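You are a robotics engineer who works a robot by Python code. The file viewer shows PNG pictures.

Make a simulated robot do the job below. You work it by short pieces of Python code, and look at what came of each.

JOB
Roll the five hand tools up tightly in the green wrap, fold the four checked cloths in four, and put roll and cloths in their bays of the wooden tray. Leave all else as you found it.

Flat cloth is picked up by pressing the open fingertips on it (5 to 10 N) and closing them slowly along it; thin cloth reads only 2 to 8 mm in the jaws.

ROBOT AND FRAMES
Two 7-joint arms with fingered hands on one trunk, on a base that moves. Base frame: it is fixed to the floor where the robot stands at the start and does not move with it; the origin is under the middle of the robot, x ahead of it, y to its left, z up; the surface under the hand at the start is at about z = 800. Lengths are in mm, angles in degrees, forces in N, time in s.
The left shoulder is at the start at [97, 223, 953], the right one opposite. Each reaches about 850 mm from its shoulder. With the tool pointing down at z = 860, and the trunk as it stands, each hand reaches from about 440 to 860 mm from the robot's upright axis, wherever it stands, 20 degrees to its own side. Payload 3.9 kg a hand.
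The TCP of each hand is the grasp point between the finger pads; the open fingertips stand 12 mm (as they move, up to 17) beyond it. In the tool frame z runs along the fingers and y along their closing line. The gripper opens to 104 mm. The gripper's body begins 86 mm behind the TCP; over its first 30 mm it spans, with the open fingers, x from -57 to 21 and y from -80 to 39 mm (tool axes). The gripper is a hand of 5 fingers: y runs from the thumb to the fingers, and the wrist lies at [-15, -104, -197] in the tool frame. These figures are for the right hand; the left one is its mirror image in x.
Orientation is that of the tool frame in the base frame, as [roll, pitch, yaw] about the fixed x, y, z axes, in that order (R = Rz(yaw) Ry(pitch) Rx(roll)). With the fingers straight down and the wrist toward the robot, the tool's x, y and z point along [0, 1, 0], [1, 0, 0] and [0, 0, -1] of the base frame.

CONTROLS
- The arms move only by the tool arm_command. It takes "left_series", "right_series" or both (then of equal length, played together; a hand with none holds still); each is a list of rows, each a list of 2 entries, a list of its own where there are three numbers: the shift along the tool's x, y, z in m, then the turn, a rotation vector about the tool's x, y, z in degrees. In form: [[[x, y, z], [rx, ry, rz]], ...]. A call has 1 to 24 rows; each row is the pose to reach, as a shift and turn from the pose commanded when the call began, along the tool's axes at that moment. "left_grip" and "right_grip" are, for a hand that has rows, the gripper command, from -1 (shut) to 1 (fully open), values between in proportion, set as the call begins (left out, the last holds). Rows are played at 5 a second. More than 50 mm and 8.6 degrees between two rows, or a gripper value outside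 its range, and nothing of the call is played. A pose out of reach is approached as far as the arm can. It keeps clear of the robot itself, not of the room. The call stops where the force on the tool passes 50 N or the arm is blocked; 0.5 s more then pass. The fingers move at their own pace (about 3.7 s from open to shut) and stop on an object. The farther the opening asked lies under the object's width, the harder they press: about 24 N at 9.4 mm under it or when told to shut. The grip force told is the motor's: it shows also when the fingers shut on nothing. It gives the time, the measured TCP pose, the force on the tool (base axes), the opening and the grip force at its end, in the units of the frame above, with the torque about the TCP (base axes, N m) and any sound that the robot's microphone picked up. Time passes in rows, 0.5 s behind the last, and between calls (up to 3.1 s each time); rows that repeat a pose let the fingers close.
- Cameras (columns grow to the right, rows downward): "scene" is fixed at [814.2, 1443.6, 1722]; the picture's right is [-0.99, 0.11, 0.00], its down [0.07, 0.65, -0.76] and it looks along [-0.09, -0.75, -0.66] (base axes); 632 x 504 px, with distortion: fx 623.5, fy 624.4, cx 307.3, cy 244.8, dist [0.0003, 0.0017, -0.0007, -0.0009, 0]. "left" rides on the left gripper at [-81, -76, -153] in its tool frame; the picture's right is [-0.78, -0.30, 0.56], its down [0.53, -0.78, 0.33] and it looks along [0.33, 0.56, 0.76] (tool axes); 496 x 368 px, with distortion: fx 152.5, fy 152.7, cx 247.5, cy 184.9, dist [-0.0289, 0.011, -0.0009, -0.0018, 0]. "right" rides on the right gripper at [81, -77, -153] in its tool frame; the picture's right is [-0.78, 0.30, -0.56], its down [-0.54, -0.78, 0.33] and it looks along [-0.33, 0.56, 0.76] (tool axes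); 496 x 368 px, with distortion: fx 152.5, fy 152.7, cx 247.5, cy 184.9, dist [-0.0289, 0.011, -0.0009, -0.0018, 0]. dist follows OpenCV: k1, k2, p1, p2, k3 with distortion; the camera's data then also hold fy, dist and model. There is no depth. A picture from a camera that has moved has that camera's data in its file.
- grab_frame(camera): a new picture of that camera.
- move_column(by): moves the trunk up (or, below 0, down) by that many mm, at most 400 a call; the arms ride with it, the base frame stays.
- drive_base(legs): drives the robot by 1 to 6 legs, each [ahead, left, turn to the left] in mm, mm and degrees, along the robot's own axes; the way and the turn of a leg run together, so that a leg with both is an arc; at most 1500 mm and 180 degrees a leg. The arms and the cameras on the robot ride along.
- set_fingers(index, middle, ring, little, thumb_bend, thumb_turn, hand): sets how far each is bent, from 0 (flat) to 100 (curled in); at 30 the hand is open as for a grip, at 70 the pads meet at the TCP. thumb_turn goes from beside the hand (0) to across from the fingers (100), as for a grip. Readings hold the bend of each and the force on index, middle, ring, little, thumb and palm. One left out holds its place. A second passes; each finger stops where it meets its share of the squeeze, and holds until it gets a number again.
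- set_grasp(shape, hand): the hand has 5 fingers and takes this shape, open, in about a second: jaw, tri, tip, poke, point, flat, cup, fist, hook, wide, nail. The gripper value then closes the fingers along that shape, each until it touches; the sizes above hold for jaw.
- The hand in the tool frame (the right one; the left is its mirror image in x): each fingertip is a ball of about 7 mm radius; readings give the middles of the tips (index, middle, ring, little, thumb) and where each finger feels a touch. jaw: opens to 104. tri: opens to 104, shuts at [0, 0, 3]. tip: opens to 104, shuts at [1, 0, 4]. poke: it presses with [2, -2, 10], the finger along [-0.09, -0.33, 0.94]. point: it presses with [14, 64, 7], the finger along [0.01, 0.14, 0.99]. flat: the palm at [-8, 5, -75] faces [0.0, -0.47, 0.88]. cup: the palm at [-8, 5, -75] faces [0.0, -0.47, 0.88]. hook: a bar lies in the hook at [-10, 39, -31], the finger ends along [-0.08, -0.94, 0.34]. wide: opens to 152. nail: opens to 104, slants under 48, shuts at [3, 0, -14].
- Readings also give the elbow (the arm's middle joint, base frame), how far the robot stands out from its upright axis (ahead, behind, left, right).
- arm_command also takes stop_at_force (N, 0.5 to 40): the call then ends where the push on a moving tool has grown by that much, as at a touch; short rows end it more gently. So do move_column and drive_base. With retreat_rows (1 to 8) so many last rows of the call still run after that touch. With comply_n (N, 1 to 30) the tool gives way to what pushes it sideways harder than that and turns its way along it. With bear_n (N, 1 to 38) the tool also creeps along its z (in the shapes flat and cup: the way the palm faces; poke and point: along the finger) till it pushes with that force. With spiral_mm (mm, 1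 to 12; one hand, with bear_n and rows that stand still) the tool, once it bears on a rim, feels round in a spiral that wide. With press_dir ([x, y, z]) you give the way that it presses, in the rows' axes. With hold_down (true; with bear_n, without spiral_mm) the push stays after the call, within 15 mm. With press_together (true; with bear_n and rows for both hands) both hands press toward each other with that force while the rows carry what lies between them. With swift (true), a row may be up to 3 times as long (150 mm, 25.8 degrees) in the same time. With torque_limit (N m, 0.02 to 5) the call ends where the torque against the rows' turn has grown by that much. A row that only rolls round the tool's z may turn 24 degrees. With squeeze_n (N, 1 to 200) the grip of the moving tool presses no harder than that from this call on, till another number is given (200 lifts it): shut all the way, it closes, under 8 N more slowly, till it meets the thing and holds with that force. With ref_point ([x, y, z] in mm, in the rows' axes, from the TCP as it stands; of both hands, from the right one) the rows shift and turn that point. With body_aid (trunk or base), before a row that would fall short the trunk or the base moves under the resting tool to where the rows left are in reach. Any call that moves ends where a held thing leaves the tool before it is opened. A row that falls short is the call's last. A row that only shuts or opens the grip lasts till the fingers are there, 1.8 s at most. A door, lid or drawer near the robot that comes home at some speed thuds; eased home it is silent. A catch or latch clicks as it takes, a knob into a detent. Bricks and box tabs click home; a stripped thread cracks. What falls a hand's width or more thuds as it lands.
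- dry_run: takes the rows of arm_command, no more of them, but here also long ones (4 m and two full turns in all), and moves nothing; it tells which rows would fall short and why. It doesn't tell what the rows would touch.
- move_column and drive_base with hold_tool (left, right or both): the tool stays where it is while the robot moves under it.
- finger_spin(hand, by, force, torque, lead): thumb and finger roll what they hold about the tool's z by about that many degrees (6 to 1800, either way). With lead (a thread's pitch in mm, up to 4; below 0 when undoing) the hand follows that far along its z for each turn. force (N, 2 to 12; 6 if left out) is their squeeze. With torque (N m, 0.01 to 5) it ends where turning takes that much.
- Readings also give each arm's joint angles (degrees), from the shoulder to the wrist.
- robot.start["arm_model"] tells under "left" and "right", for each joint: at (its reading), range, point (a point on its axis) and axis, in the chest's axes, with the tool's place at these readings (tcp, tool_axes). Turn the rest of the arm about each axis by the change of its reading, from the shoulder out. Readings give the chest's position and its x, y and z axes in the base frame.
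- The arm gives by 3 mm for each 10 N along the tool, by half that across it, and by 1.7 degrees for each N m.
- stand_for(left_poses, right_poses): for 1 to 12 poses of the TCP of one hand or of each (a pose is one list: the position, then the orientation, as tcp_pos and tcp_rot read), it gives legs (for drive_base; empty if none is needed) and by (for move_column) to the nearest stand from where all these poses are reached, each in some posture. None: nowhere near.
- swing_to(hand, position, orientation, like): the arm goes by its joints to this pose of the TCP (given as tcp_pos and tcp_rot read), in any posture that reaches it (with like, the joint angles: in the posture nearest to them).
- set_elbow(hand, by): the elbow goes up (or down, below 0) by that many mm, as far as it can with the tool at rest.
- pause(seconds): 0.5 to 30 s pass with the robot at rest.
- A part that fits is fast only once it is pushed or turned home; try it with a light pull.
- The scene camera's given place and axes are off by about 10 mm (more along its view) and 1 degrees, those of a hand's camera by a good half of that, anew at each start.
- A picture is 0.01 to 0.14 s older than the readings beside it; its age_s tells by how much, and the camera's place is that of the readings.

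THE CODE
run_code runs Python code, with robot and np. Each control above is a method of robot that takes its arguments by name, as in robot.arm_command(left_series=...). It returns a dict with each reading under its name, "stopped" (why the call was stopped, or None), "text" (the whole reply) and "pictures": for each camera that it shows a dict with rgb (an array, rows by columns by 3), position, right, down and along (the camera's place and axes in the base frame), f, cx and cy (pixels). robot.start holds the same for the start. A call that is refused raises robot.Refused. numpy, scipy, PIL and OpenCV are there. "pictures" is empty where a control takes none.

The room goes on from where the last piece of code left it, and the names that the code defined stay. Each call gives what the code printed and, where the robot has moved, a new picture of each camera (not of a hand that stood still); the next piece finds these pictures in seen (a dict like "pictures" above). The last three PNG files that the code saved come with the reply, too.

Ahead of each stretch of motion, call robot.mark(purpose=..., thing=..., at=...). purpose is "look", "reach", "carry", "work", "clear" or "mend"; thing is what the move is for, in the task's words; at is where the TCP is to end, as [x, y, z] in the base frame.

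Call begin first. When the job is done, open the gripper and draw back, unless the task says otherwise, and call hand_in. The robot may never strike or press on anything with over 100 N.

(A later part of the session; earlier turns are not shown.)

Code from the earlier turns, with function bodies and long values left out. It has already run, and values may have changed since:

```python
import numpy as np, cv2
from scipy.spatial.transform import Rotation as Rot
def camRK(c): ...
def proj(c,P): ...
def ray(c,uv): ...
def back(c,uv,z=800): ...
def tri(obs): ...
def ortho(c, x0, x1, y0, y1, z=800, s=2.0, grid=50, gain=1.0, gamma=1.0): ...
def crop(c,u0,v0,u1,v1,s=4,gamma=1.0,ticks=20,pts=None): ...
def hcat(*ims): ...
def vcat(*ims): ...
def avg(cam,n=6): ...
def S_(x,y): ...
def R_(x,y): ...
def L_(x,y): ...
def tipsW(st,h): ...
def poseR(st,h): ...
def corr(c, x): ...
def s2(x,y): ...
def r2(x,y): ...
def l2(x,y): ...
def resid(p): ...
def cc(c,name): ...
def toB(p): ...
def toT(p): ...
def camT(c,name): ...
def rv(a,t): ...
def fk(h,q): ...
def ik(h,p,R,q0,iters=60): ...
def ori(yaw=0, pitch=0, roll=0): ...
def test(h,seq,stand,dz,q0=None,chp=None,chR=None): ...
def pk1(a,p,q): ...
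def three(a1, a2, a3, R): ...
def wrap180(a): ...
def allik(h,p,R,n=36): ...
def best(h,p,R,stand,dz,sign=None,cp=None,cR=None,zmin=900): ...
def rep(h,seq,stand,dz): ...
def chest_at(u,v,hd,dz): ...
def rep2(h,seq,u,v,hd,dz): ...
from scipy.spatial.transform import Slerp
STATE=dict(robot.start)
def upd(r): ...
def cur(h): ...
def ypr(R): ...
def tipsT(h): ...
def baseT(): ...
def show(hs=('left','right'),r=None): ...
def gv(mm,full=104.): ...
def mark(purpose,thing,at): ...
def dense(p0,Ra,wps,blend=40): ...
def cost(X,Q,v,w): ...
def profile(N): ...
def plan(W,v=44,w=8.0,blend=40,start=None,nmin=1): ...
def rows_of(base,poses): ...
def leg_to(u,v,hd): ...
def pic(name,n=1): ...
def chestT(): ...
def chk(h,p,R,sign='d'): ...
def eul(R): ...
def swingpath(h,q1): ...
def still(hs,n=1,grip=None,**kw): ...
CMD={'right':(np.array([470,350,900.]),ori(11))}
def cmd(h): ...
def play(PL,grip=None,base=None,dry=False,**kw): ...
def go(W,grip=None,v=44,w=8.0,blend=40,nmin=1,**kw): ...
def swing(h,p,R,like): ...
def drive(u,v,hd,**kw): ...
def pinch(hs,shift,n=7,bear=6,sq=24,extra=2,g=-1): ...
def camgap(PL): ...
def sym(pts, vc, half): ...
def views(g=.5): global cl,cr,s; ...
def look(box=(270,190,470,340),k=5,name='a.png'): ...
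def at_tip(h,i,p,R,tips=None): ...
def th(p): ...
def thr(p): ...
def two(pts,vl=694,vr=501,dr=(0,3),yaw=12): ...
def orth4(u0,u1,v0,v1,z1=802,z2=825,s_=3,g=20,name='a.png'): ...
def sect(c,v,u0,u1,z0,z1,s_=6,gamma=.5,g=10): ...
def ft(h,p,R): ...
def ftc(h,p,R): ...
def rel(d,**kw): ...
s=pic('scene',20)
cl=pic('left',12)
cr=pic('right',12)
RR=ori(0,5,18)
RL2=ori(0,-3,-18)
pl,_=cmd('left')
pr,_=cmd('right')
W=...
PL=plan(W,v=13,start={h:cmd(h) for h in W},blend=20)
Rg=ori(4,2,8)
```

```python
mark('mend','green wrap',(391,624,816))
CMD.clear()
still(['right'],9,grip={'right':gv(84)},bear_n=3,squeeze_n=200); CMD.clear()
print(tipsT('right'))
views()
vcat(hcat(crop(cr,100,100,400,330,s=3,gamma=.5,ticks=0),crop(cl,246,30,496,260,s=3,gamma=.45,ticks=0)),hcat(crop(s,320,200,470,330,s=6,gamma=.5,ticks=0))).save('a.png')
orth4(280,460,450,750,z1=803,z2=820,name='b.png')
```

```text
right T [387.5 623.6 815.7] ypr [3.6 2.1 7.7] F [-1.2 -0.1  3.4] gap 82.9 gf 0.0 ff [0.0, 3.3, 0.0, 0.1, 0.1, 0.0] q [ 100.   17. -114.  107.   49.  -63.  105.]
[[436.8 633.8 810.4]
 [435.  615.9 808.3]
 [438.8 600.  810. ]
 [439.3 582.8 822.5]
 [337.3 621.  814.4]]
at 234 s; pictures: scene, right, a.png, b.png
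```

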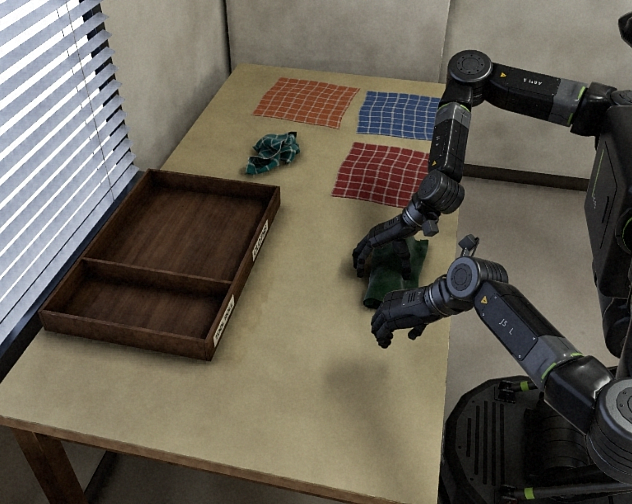

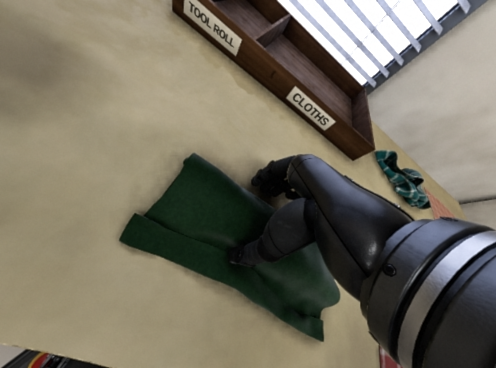

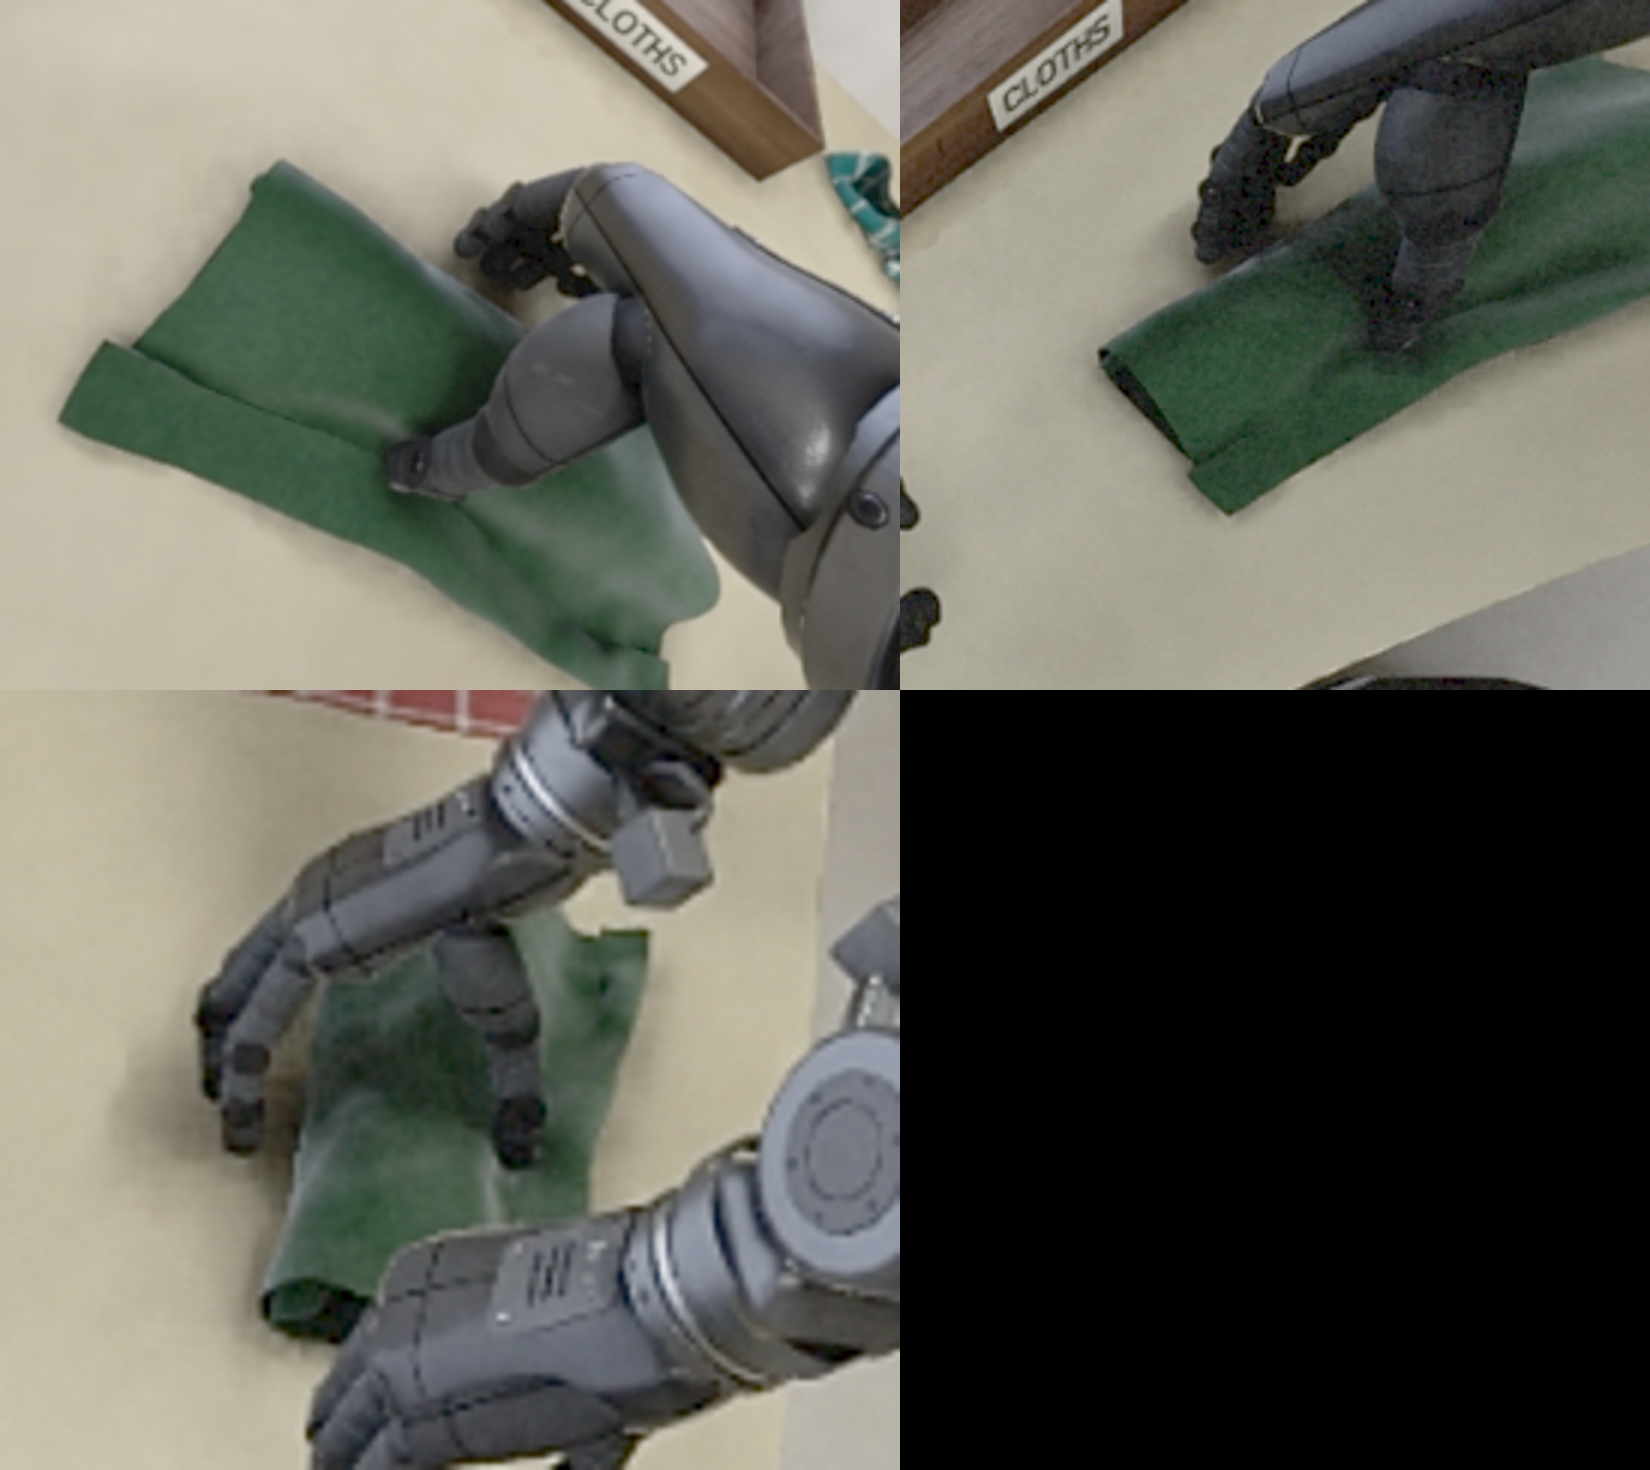

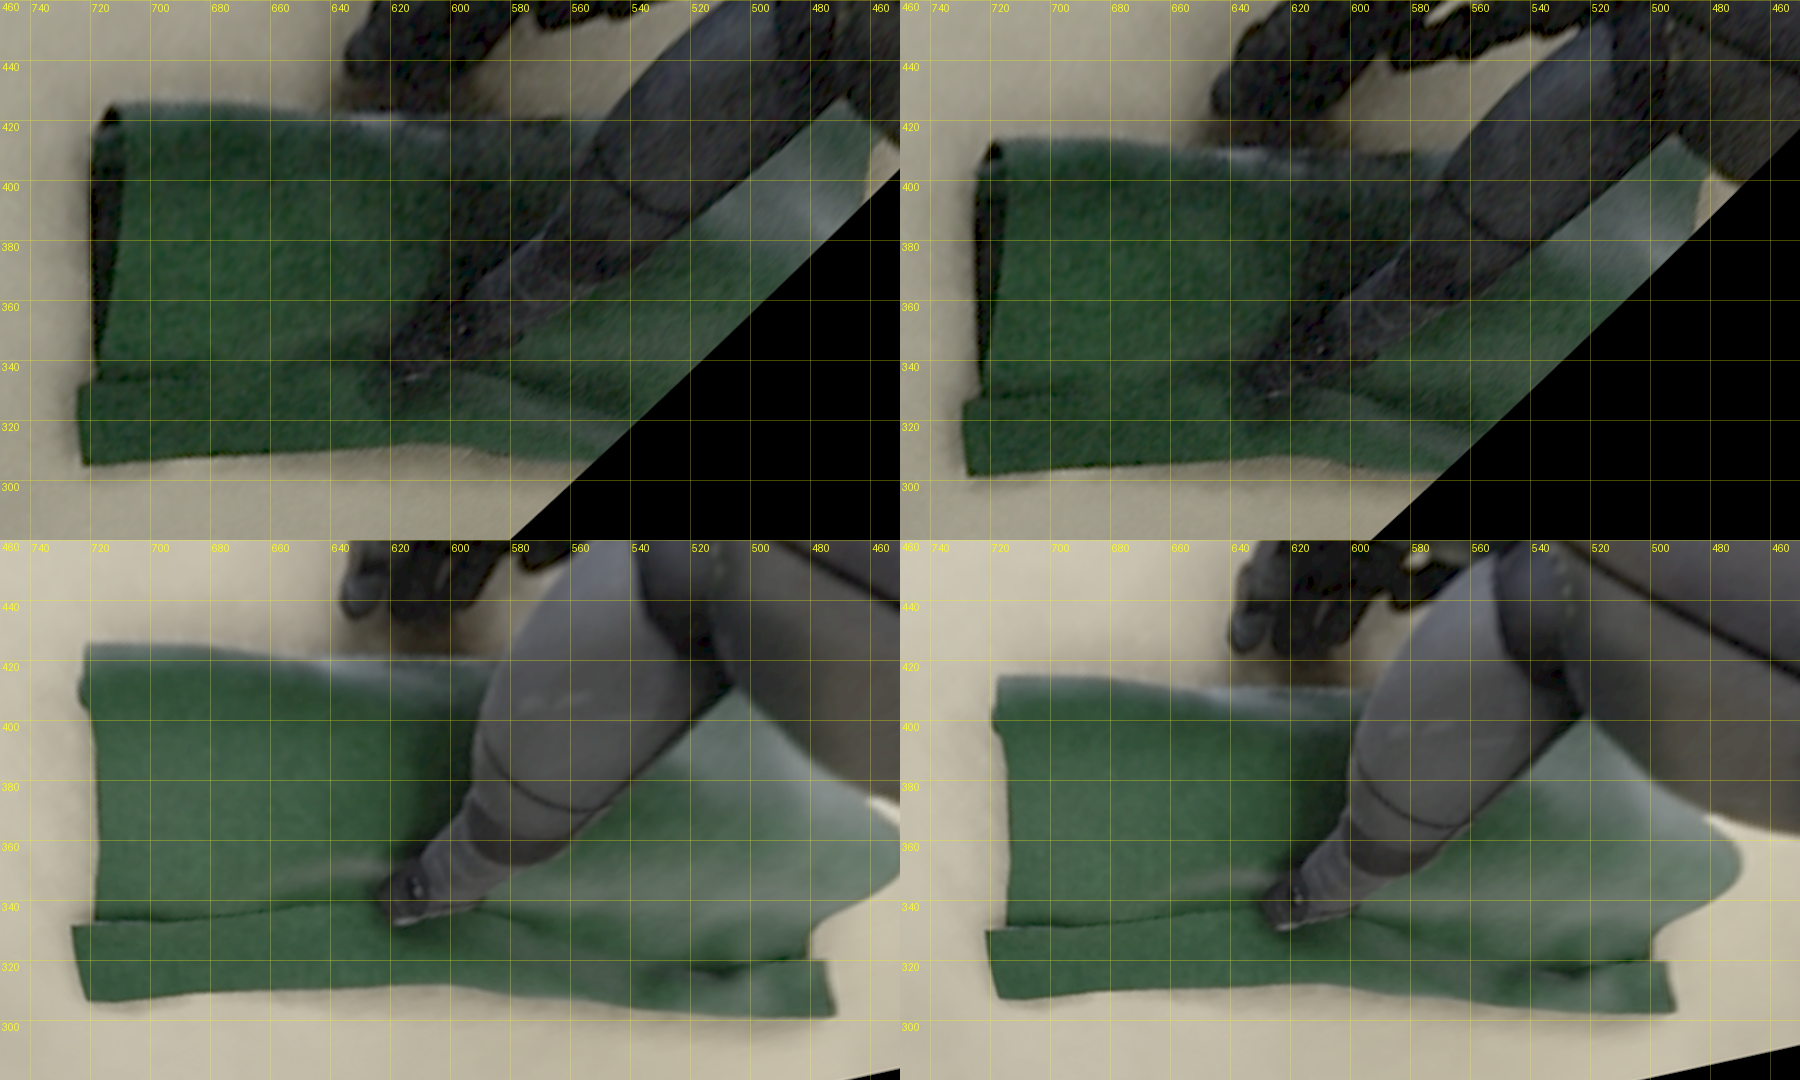

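```python
mark('reach','green wrap',(381,624,817))
p,R=cur('right')
Rg=ori(1.5,3.5,8)
r=go({'right':[(p+[-1,0,5.0],Rg)]},v=6)
p2,_=cmd('right')
r=play({'right':[(p2+np.array([-5.5*min(1,(i+1)/3),0,0]),Rg) for i in range(7)]},grip={'right':gv(45)},squeeze_n=12)
print(tipsT('right'))
views()
vcat(hcat(crop(cr,100,100,400,330,s=3,gamma=.5,ticks=0),crop(cl,246,30,496,260,s=3,gamma=.45,ticks=0)),hcat(crop(s,320,200,470,330,s=6,gamma=.5,ticks=0))).save('a.png')
```

```text
right T [386.3 624.2 818.8] ypr [1.6 3.7 7.9] F [-0.  -0.2 -0.2] gap 84.0 gf 0.0 ff [0.0, 0.0, 0.1, 0.0, 0.1, 0.0] q [ 100.   17. -113.  106.   51.  -64.  105.]
right T [382.8 623.9 824.8] ypr [1.7 3.7 8.1] F [ 1.9 -0.9 10. ] gap 54.9 gf 5.5 ff [0.0, 0.0, 0.0, 0.0, 0.2, 0.0] q [ 101.   17. -112.  107.   52.  -64.  105.]
[[415.7 631.6 819.5]
 [415.4 614.5 817.3]
 [413.  597.3 818.5]
 [414.2 581.2 828.9]
 [344.7 624.1 824.7]]
at 237 s; pictures: scene, right, a.png
```

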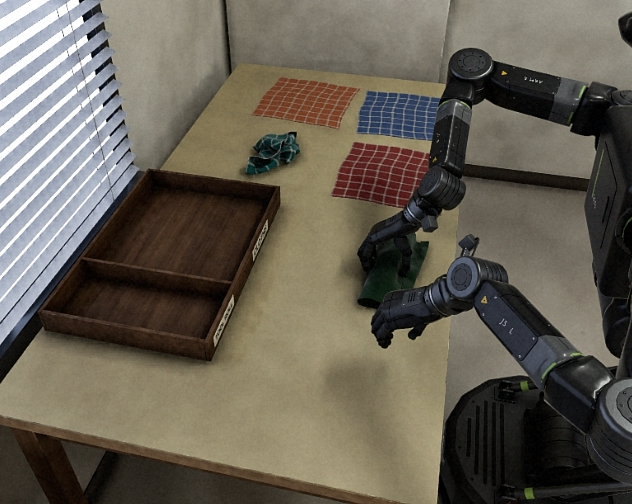

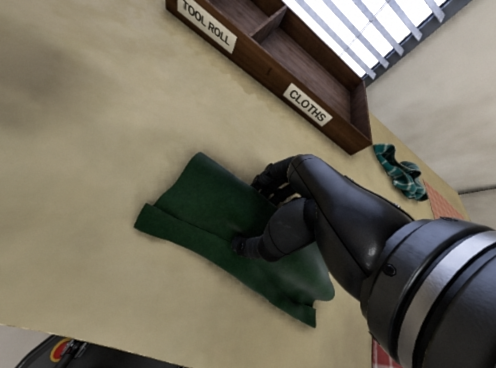

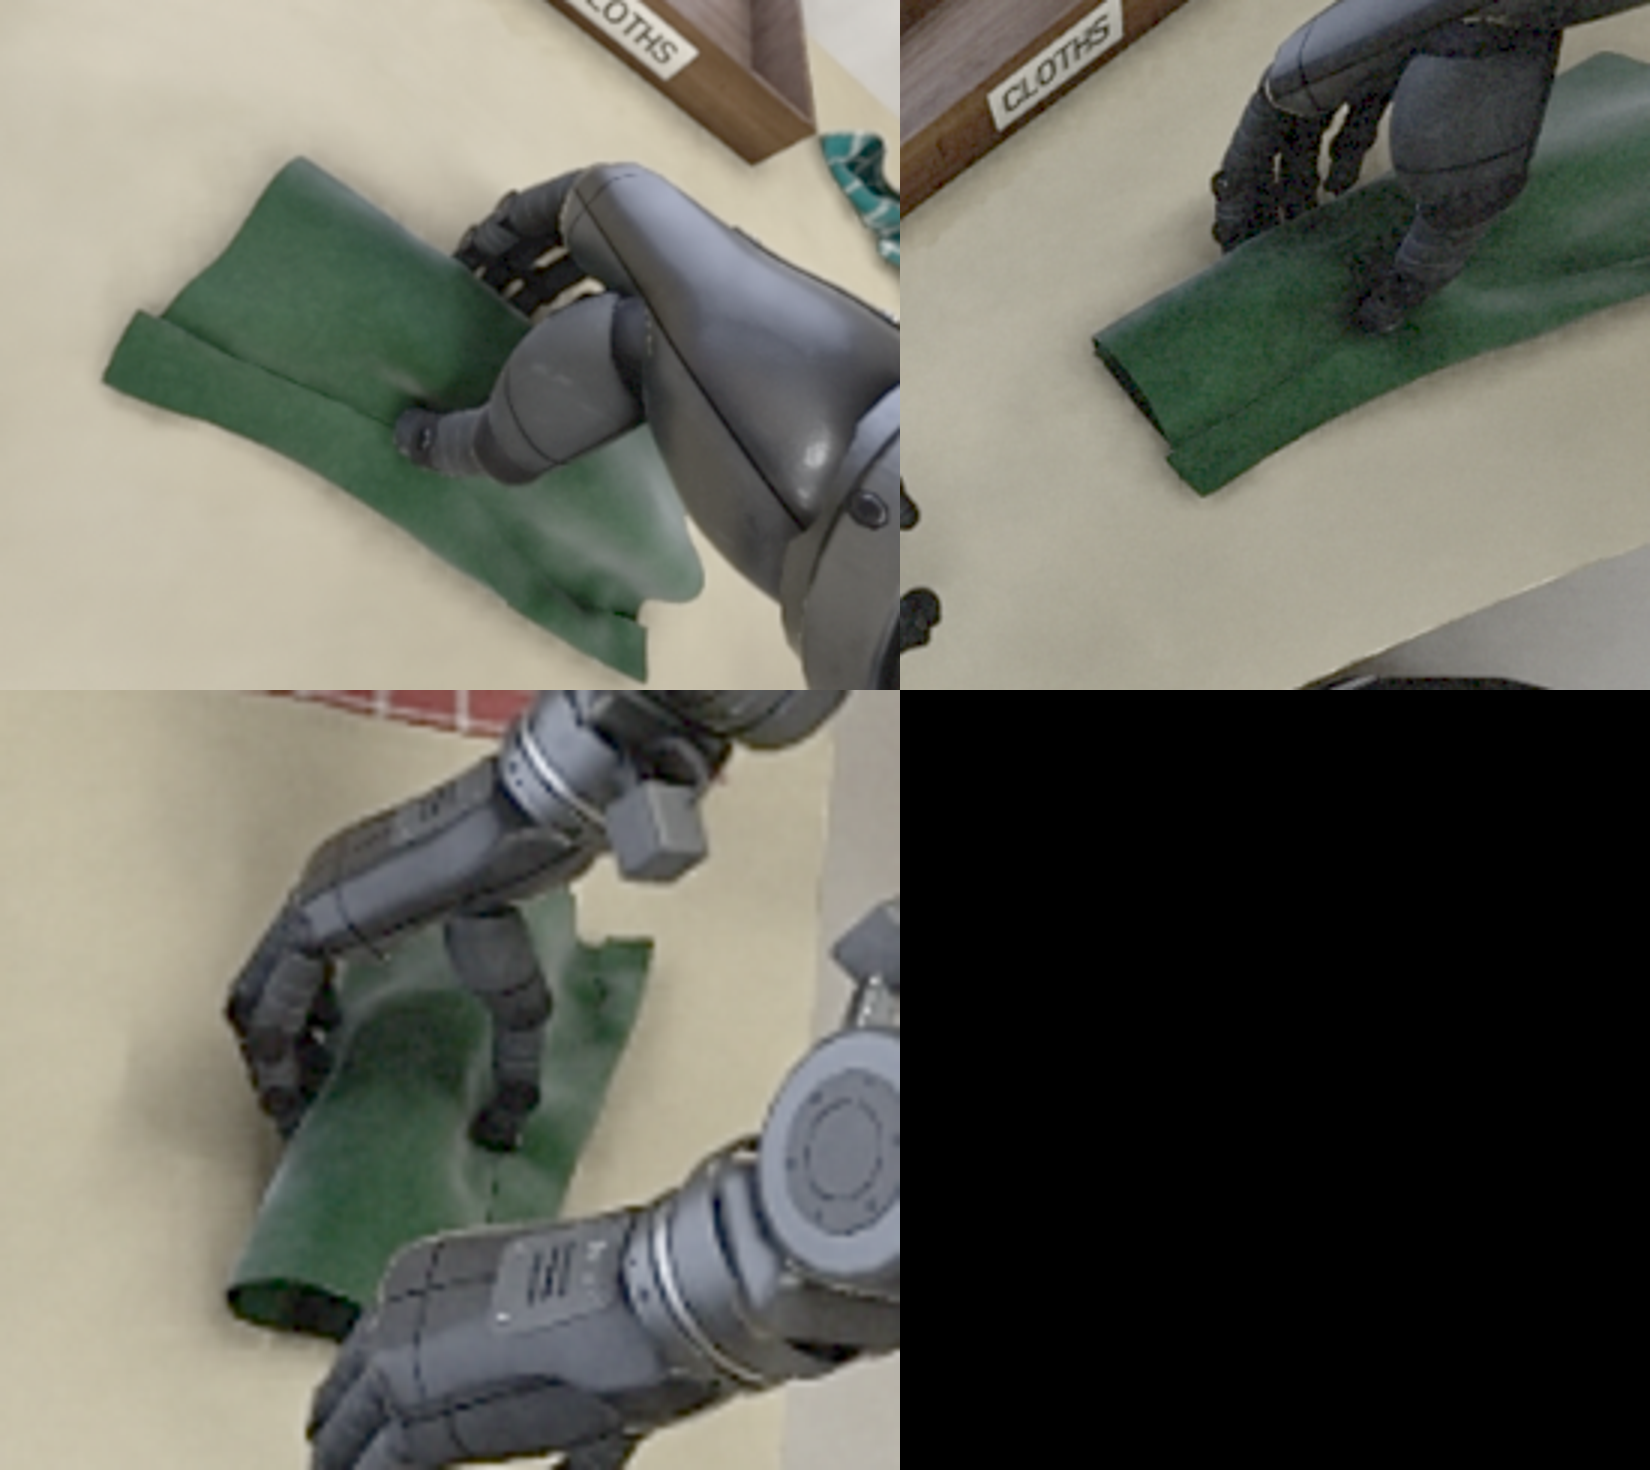

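```python
mark('mend','green wrap',(381,624,814))
p,R=cmd('right'); print(p)
Rg=ori(1.5,-0.5,7)
r=play({'right':[(p+[0,0,-1],Slerp([0,1],Rot.from_matrix([R,Rg]))(min(1,(i+1)/3)).as_matrix()) for i in range(7)]},grip={'right':gv(76)},bear_n=3,squeeze_n=200); CMD.clear()
print(tipsT('right'))
views()
vcat(hcat(crop(cr,100,100,400,330,s=3,gamma=.5,ticks=0),crop(cl,246,30,496,260,s=3,gamma=.45,ticks=0)),hcat(crop(s,320,200,470,330,s=6,gamma=.5,ticks=0))).save('a.png')
orth4(280,460,450,750,z1=803,z2=820,name='b.png')
```

```text
[381.  623.6 820.7]
right T [381.3 623.9 814.7] ypr [ 1.7 -0.1  6.9] F [-0.1 -0.3  0.1] gap 76.6 gf 0.1 ff [0.0, 0.0, 0.0, 0.1, 0.0, 0.0] q [  99.   16. -114.  109.   45.  -67.  110.]
[[426.4 631.9 812.1]
 [426.9 615.3 808.8]
 [426.8 597.2 810.4]
 [428.2 580.6 823.5]
 [334.5 622.5 812.3]]
at 239 s; pictures: scene, right, a.png, b.png
```

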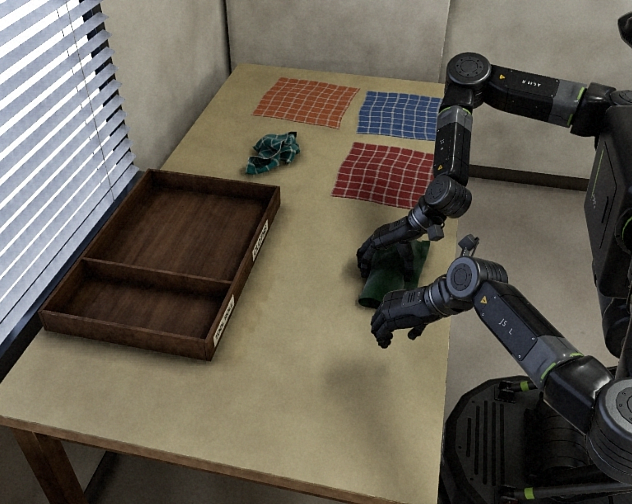

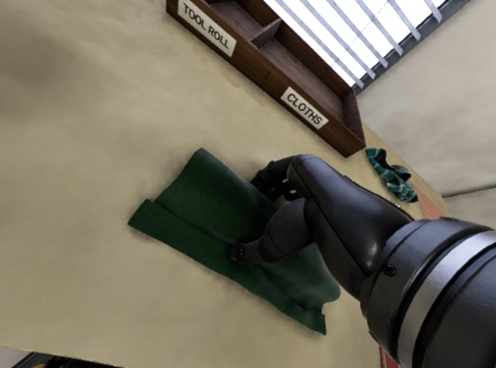

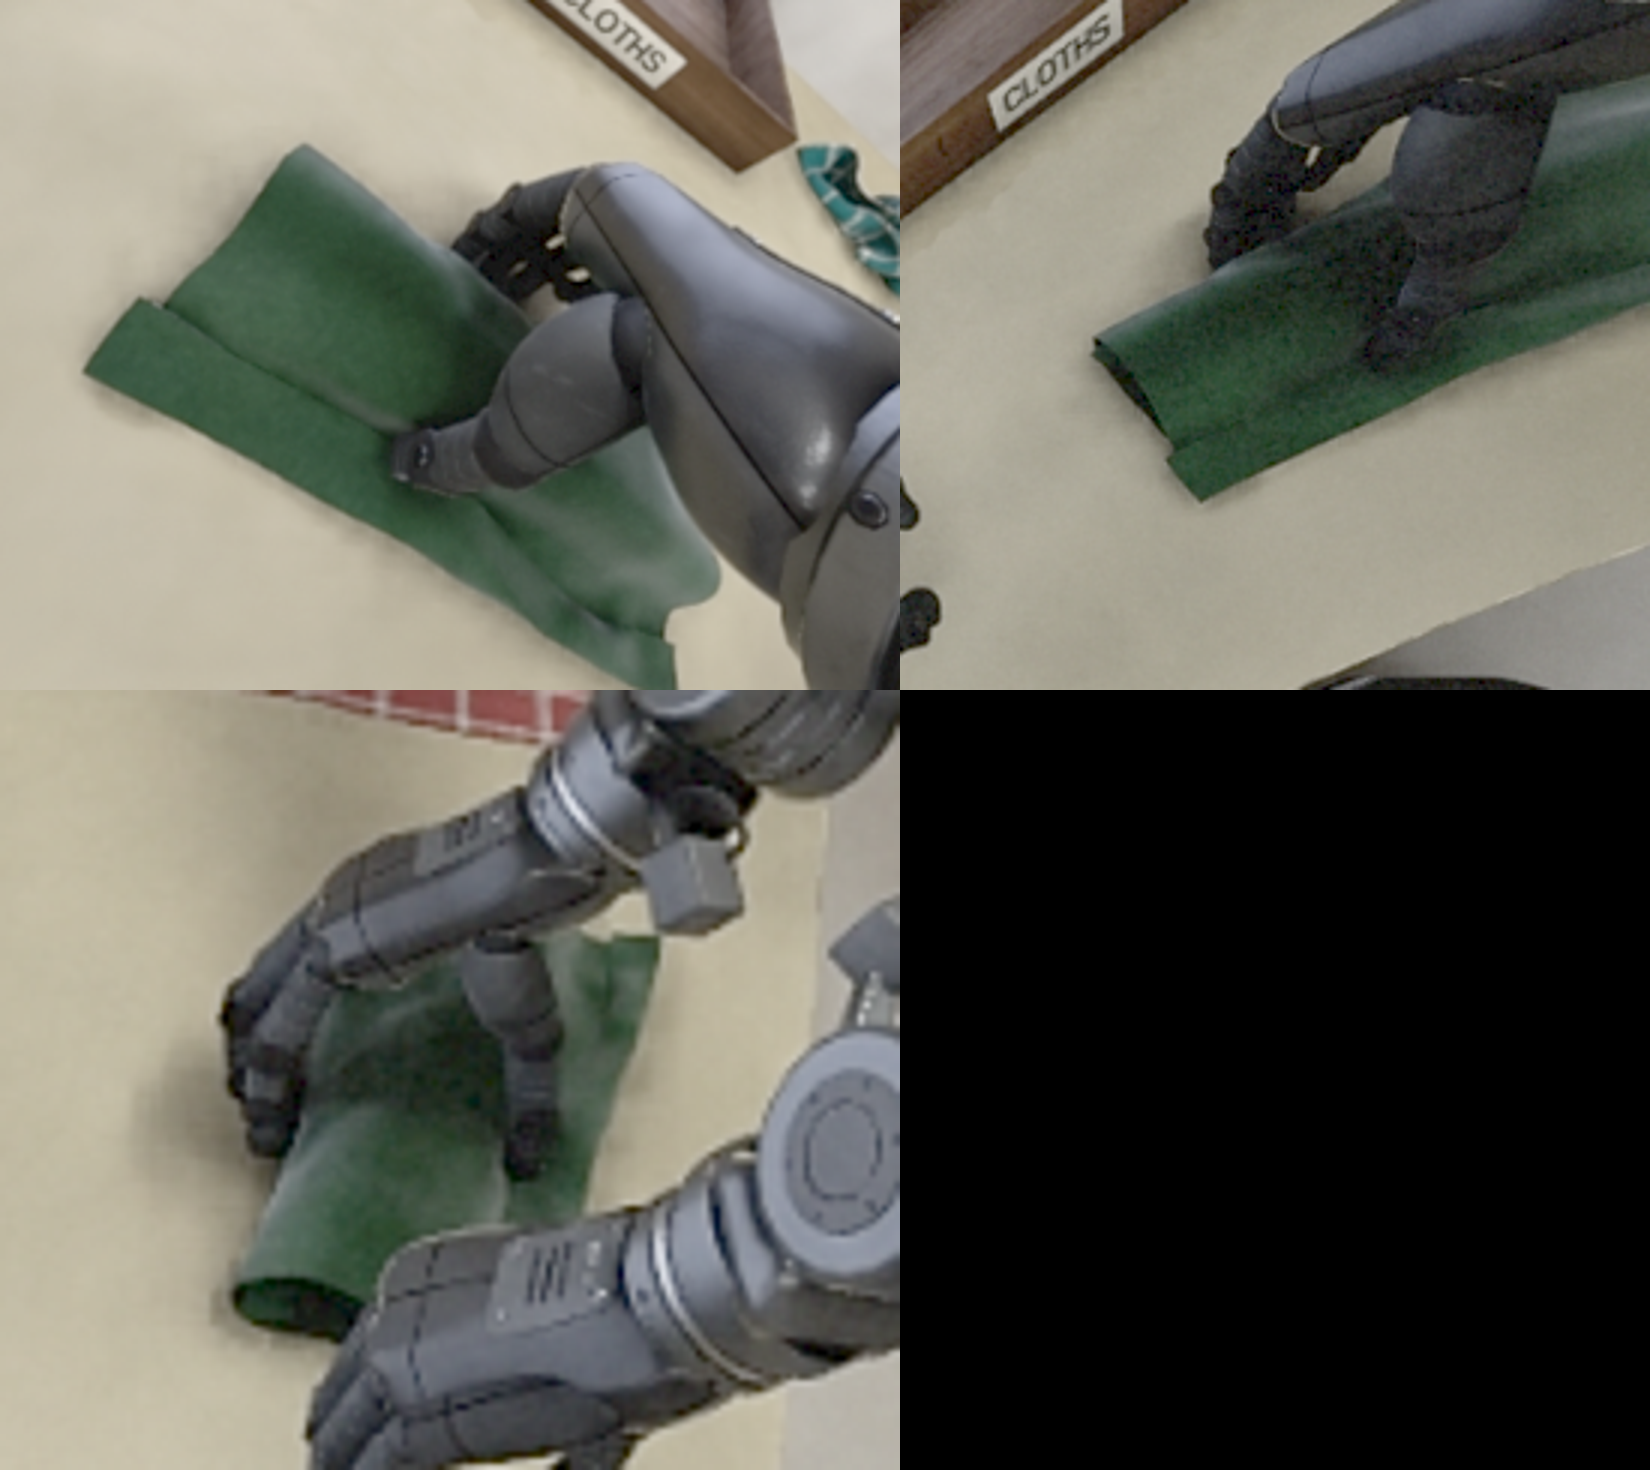

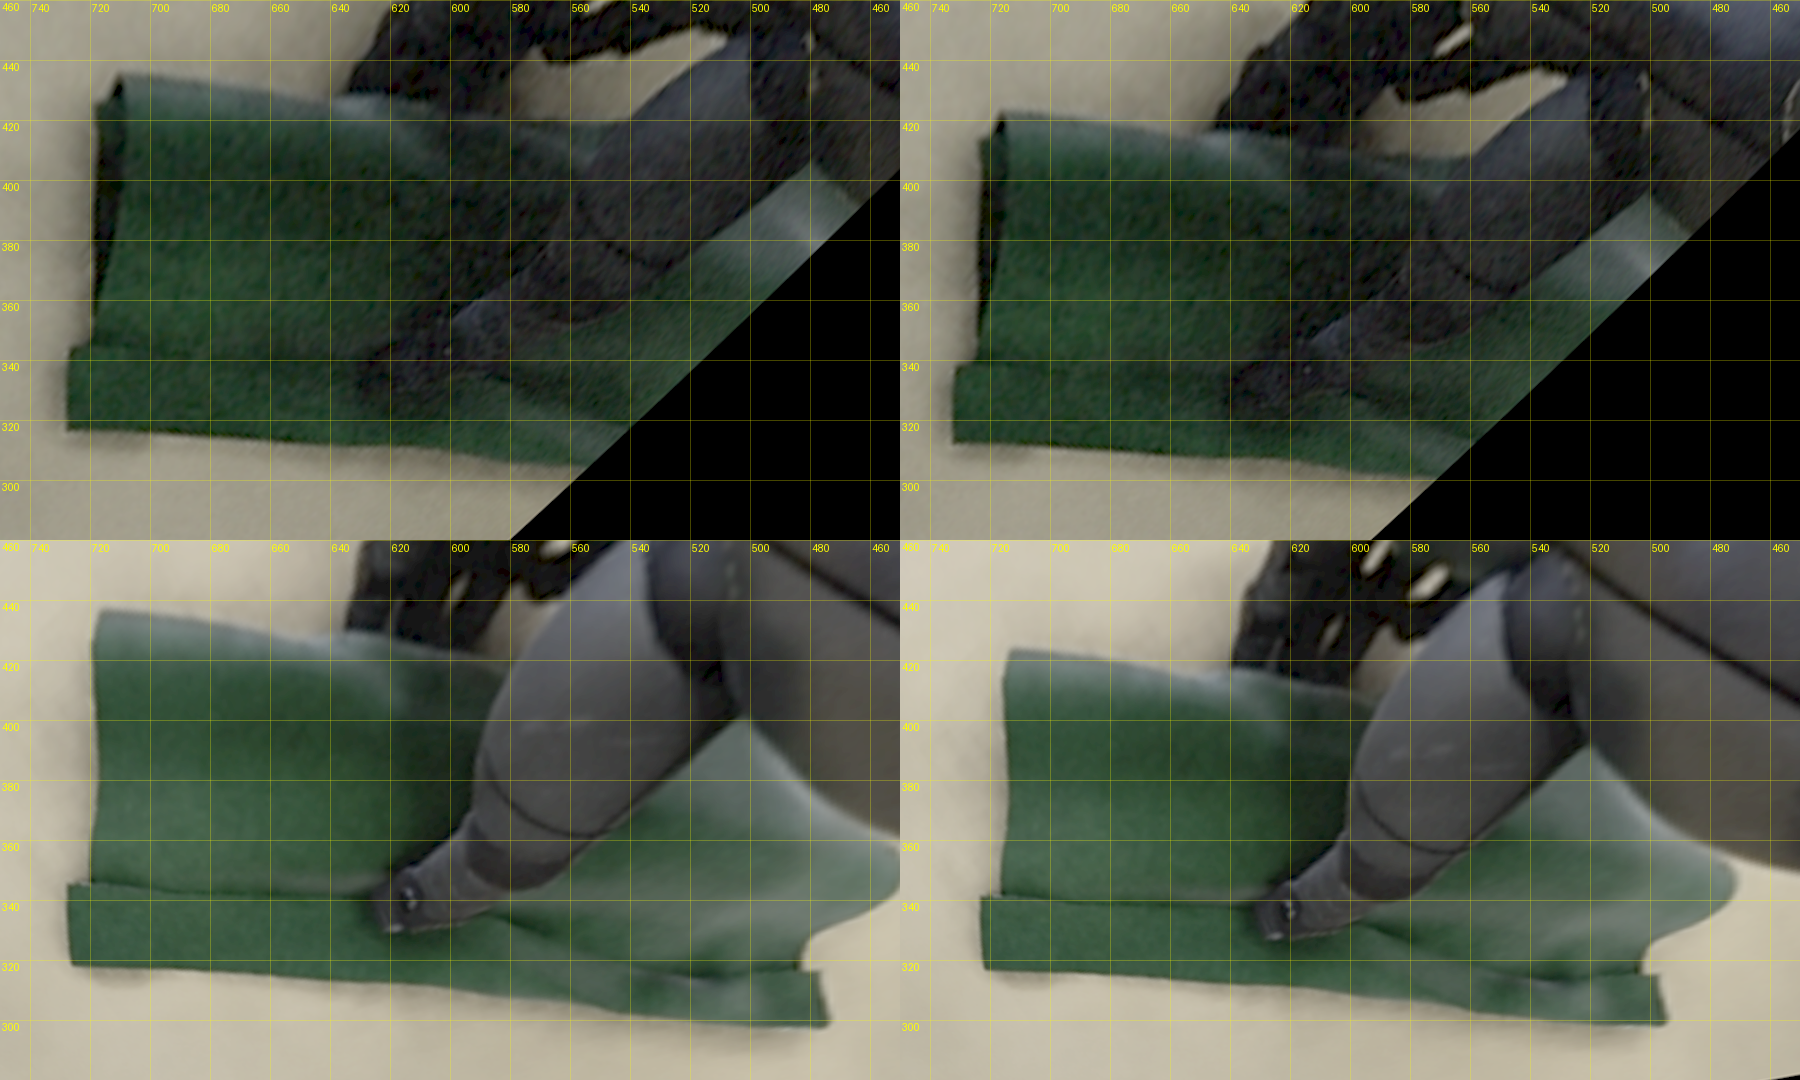

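```python
mark('reach','green wrap',(380,624,814))
still(['right'],2,bear_n=4); CMD.clear()
still(['right'],7,grip={'right':gv(40)},bear_n=4,squeeze_n=10); CMD.clear()
print(tipsT('right'))
views()
vcat(hcat(crop(cr,100,100,400,330,s=3,gamma=.5,ticks=0),crop(cl,246,30,496,260,s=3,gamma=.45,ticks=0)),hcat(crop(s,320,200,470,330,s=6,gamma=.5,ticks=0))).save('a.png')
```

```text
right T [381.7 624.5 813.1] ypr [ 1.6 -0.3  6.9] F [-0.2 -1.5  4.9] gap 75.9 gf 0.0 ff [0.1, 3.6, 0.0, 0.0, 0.0, 0.0] q [  99.   16. -114.  108.   45.  -67.  110.]
right T [382.1 624.3 813.5] ypr [ 1.7 -0.3  6.9] F [1.6 0.2 4.2] gap 37.8 gf 0.7 ff [0.0, 2.7, 0.0, 0.0, 0.0, 0.0] q [  99.   16. -114.  109.   45.  -67.  110.]
[[407.5 631.7 810.2]
 [408.4 614.6 808.8]
 [406.5 597.3 809.1]
 [405.6 581.2 820.5]
 [353.  625.5 810.9]]
at 243 s; pictures: scene, right, a.png
```

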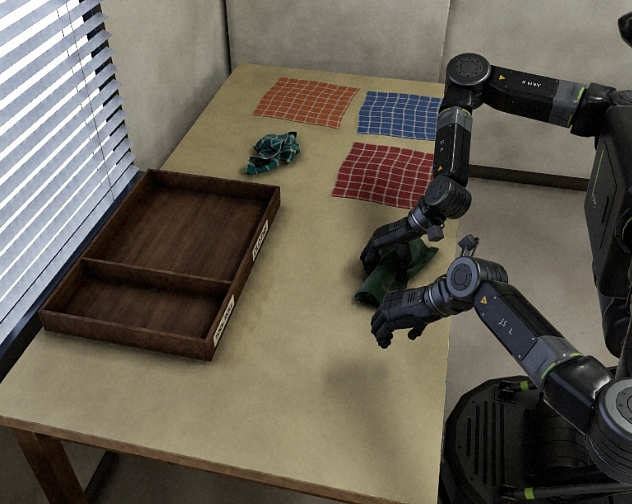

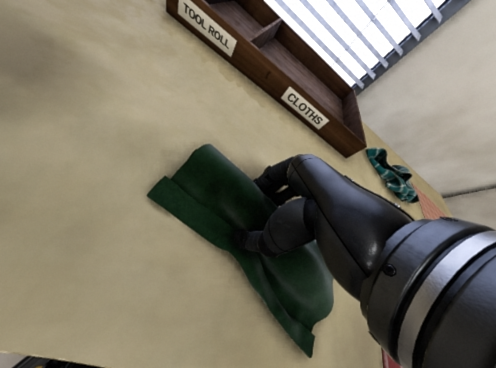

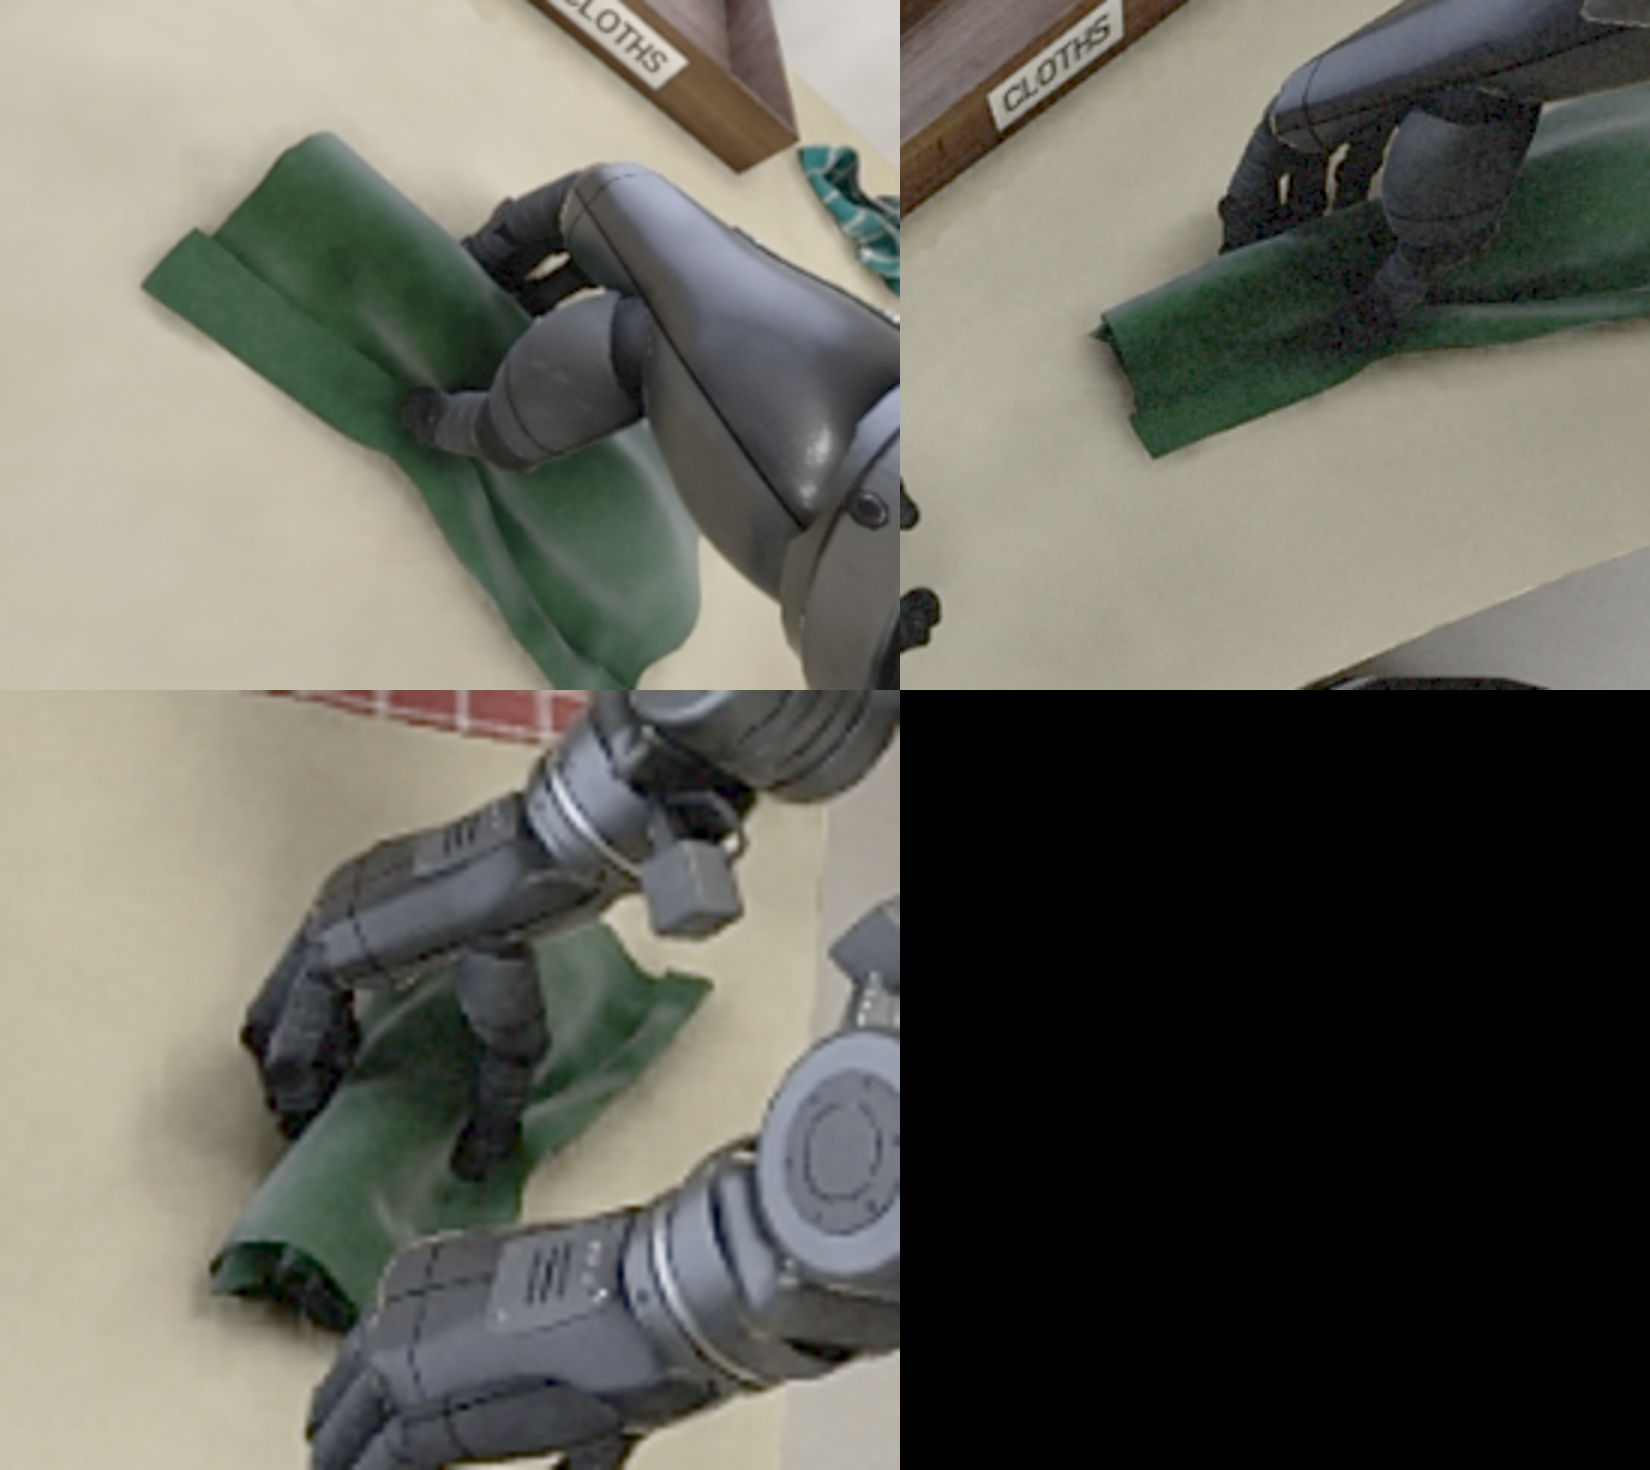

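```python
orth4(260,470,450,750,z1=803,z2=825,name='b.png')
s=pic('scene',16)
hcat(crop(s,345,230,445,320,s=10,gamma=.4,ticks=10),crop(pic('left',12),300,110,360,190,s=11,gamma=.35,ticks=10)).save('a.png')
```

```text
at 243 s; pictures: b.png, a.png
```

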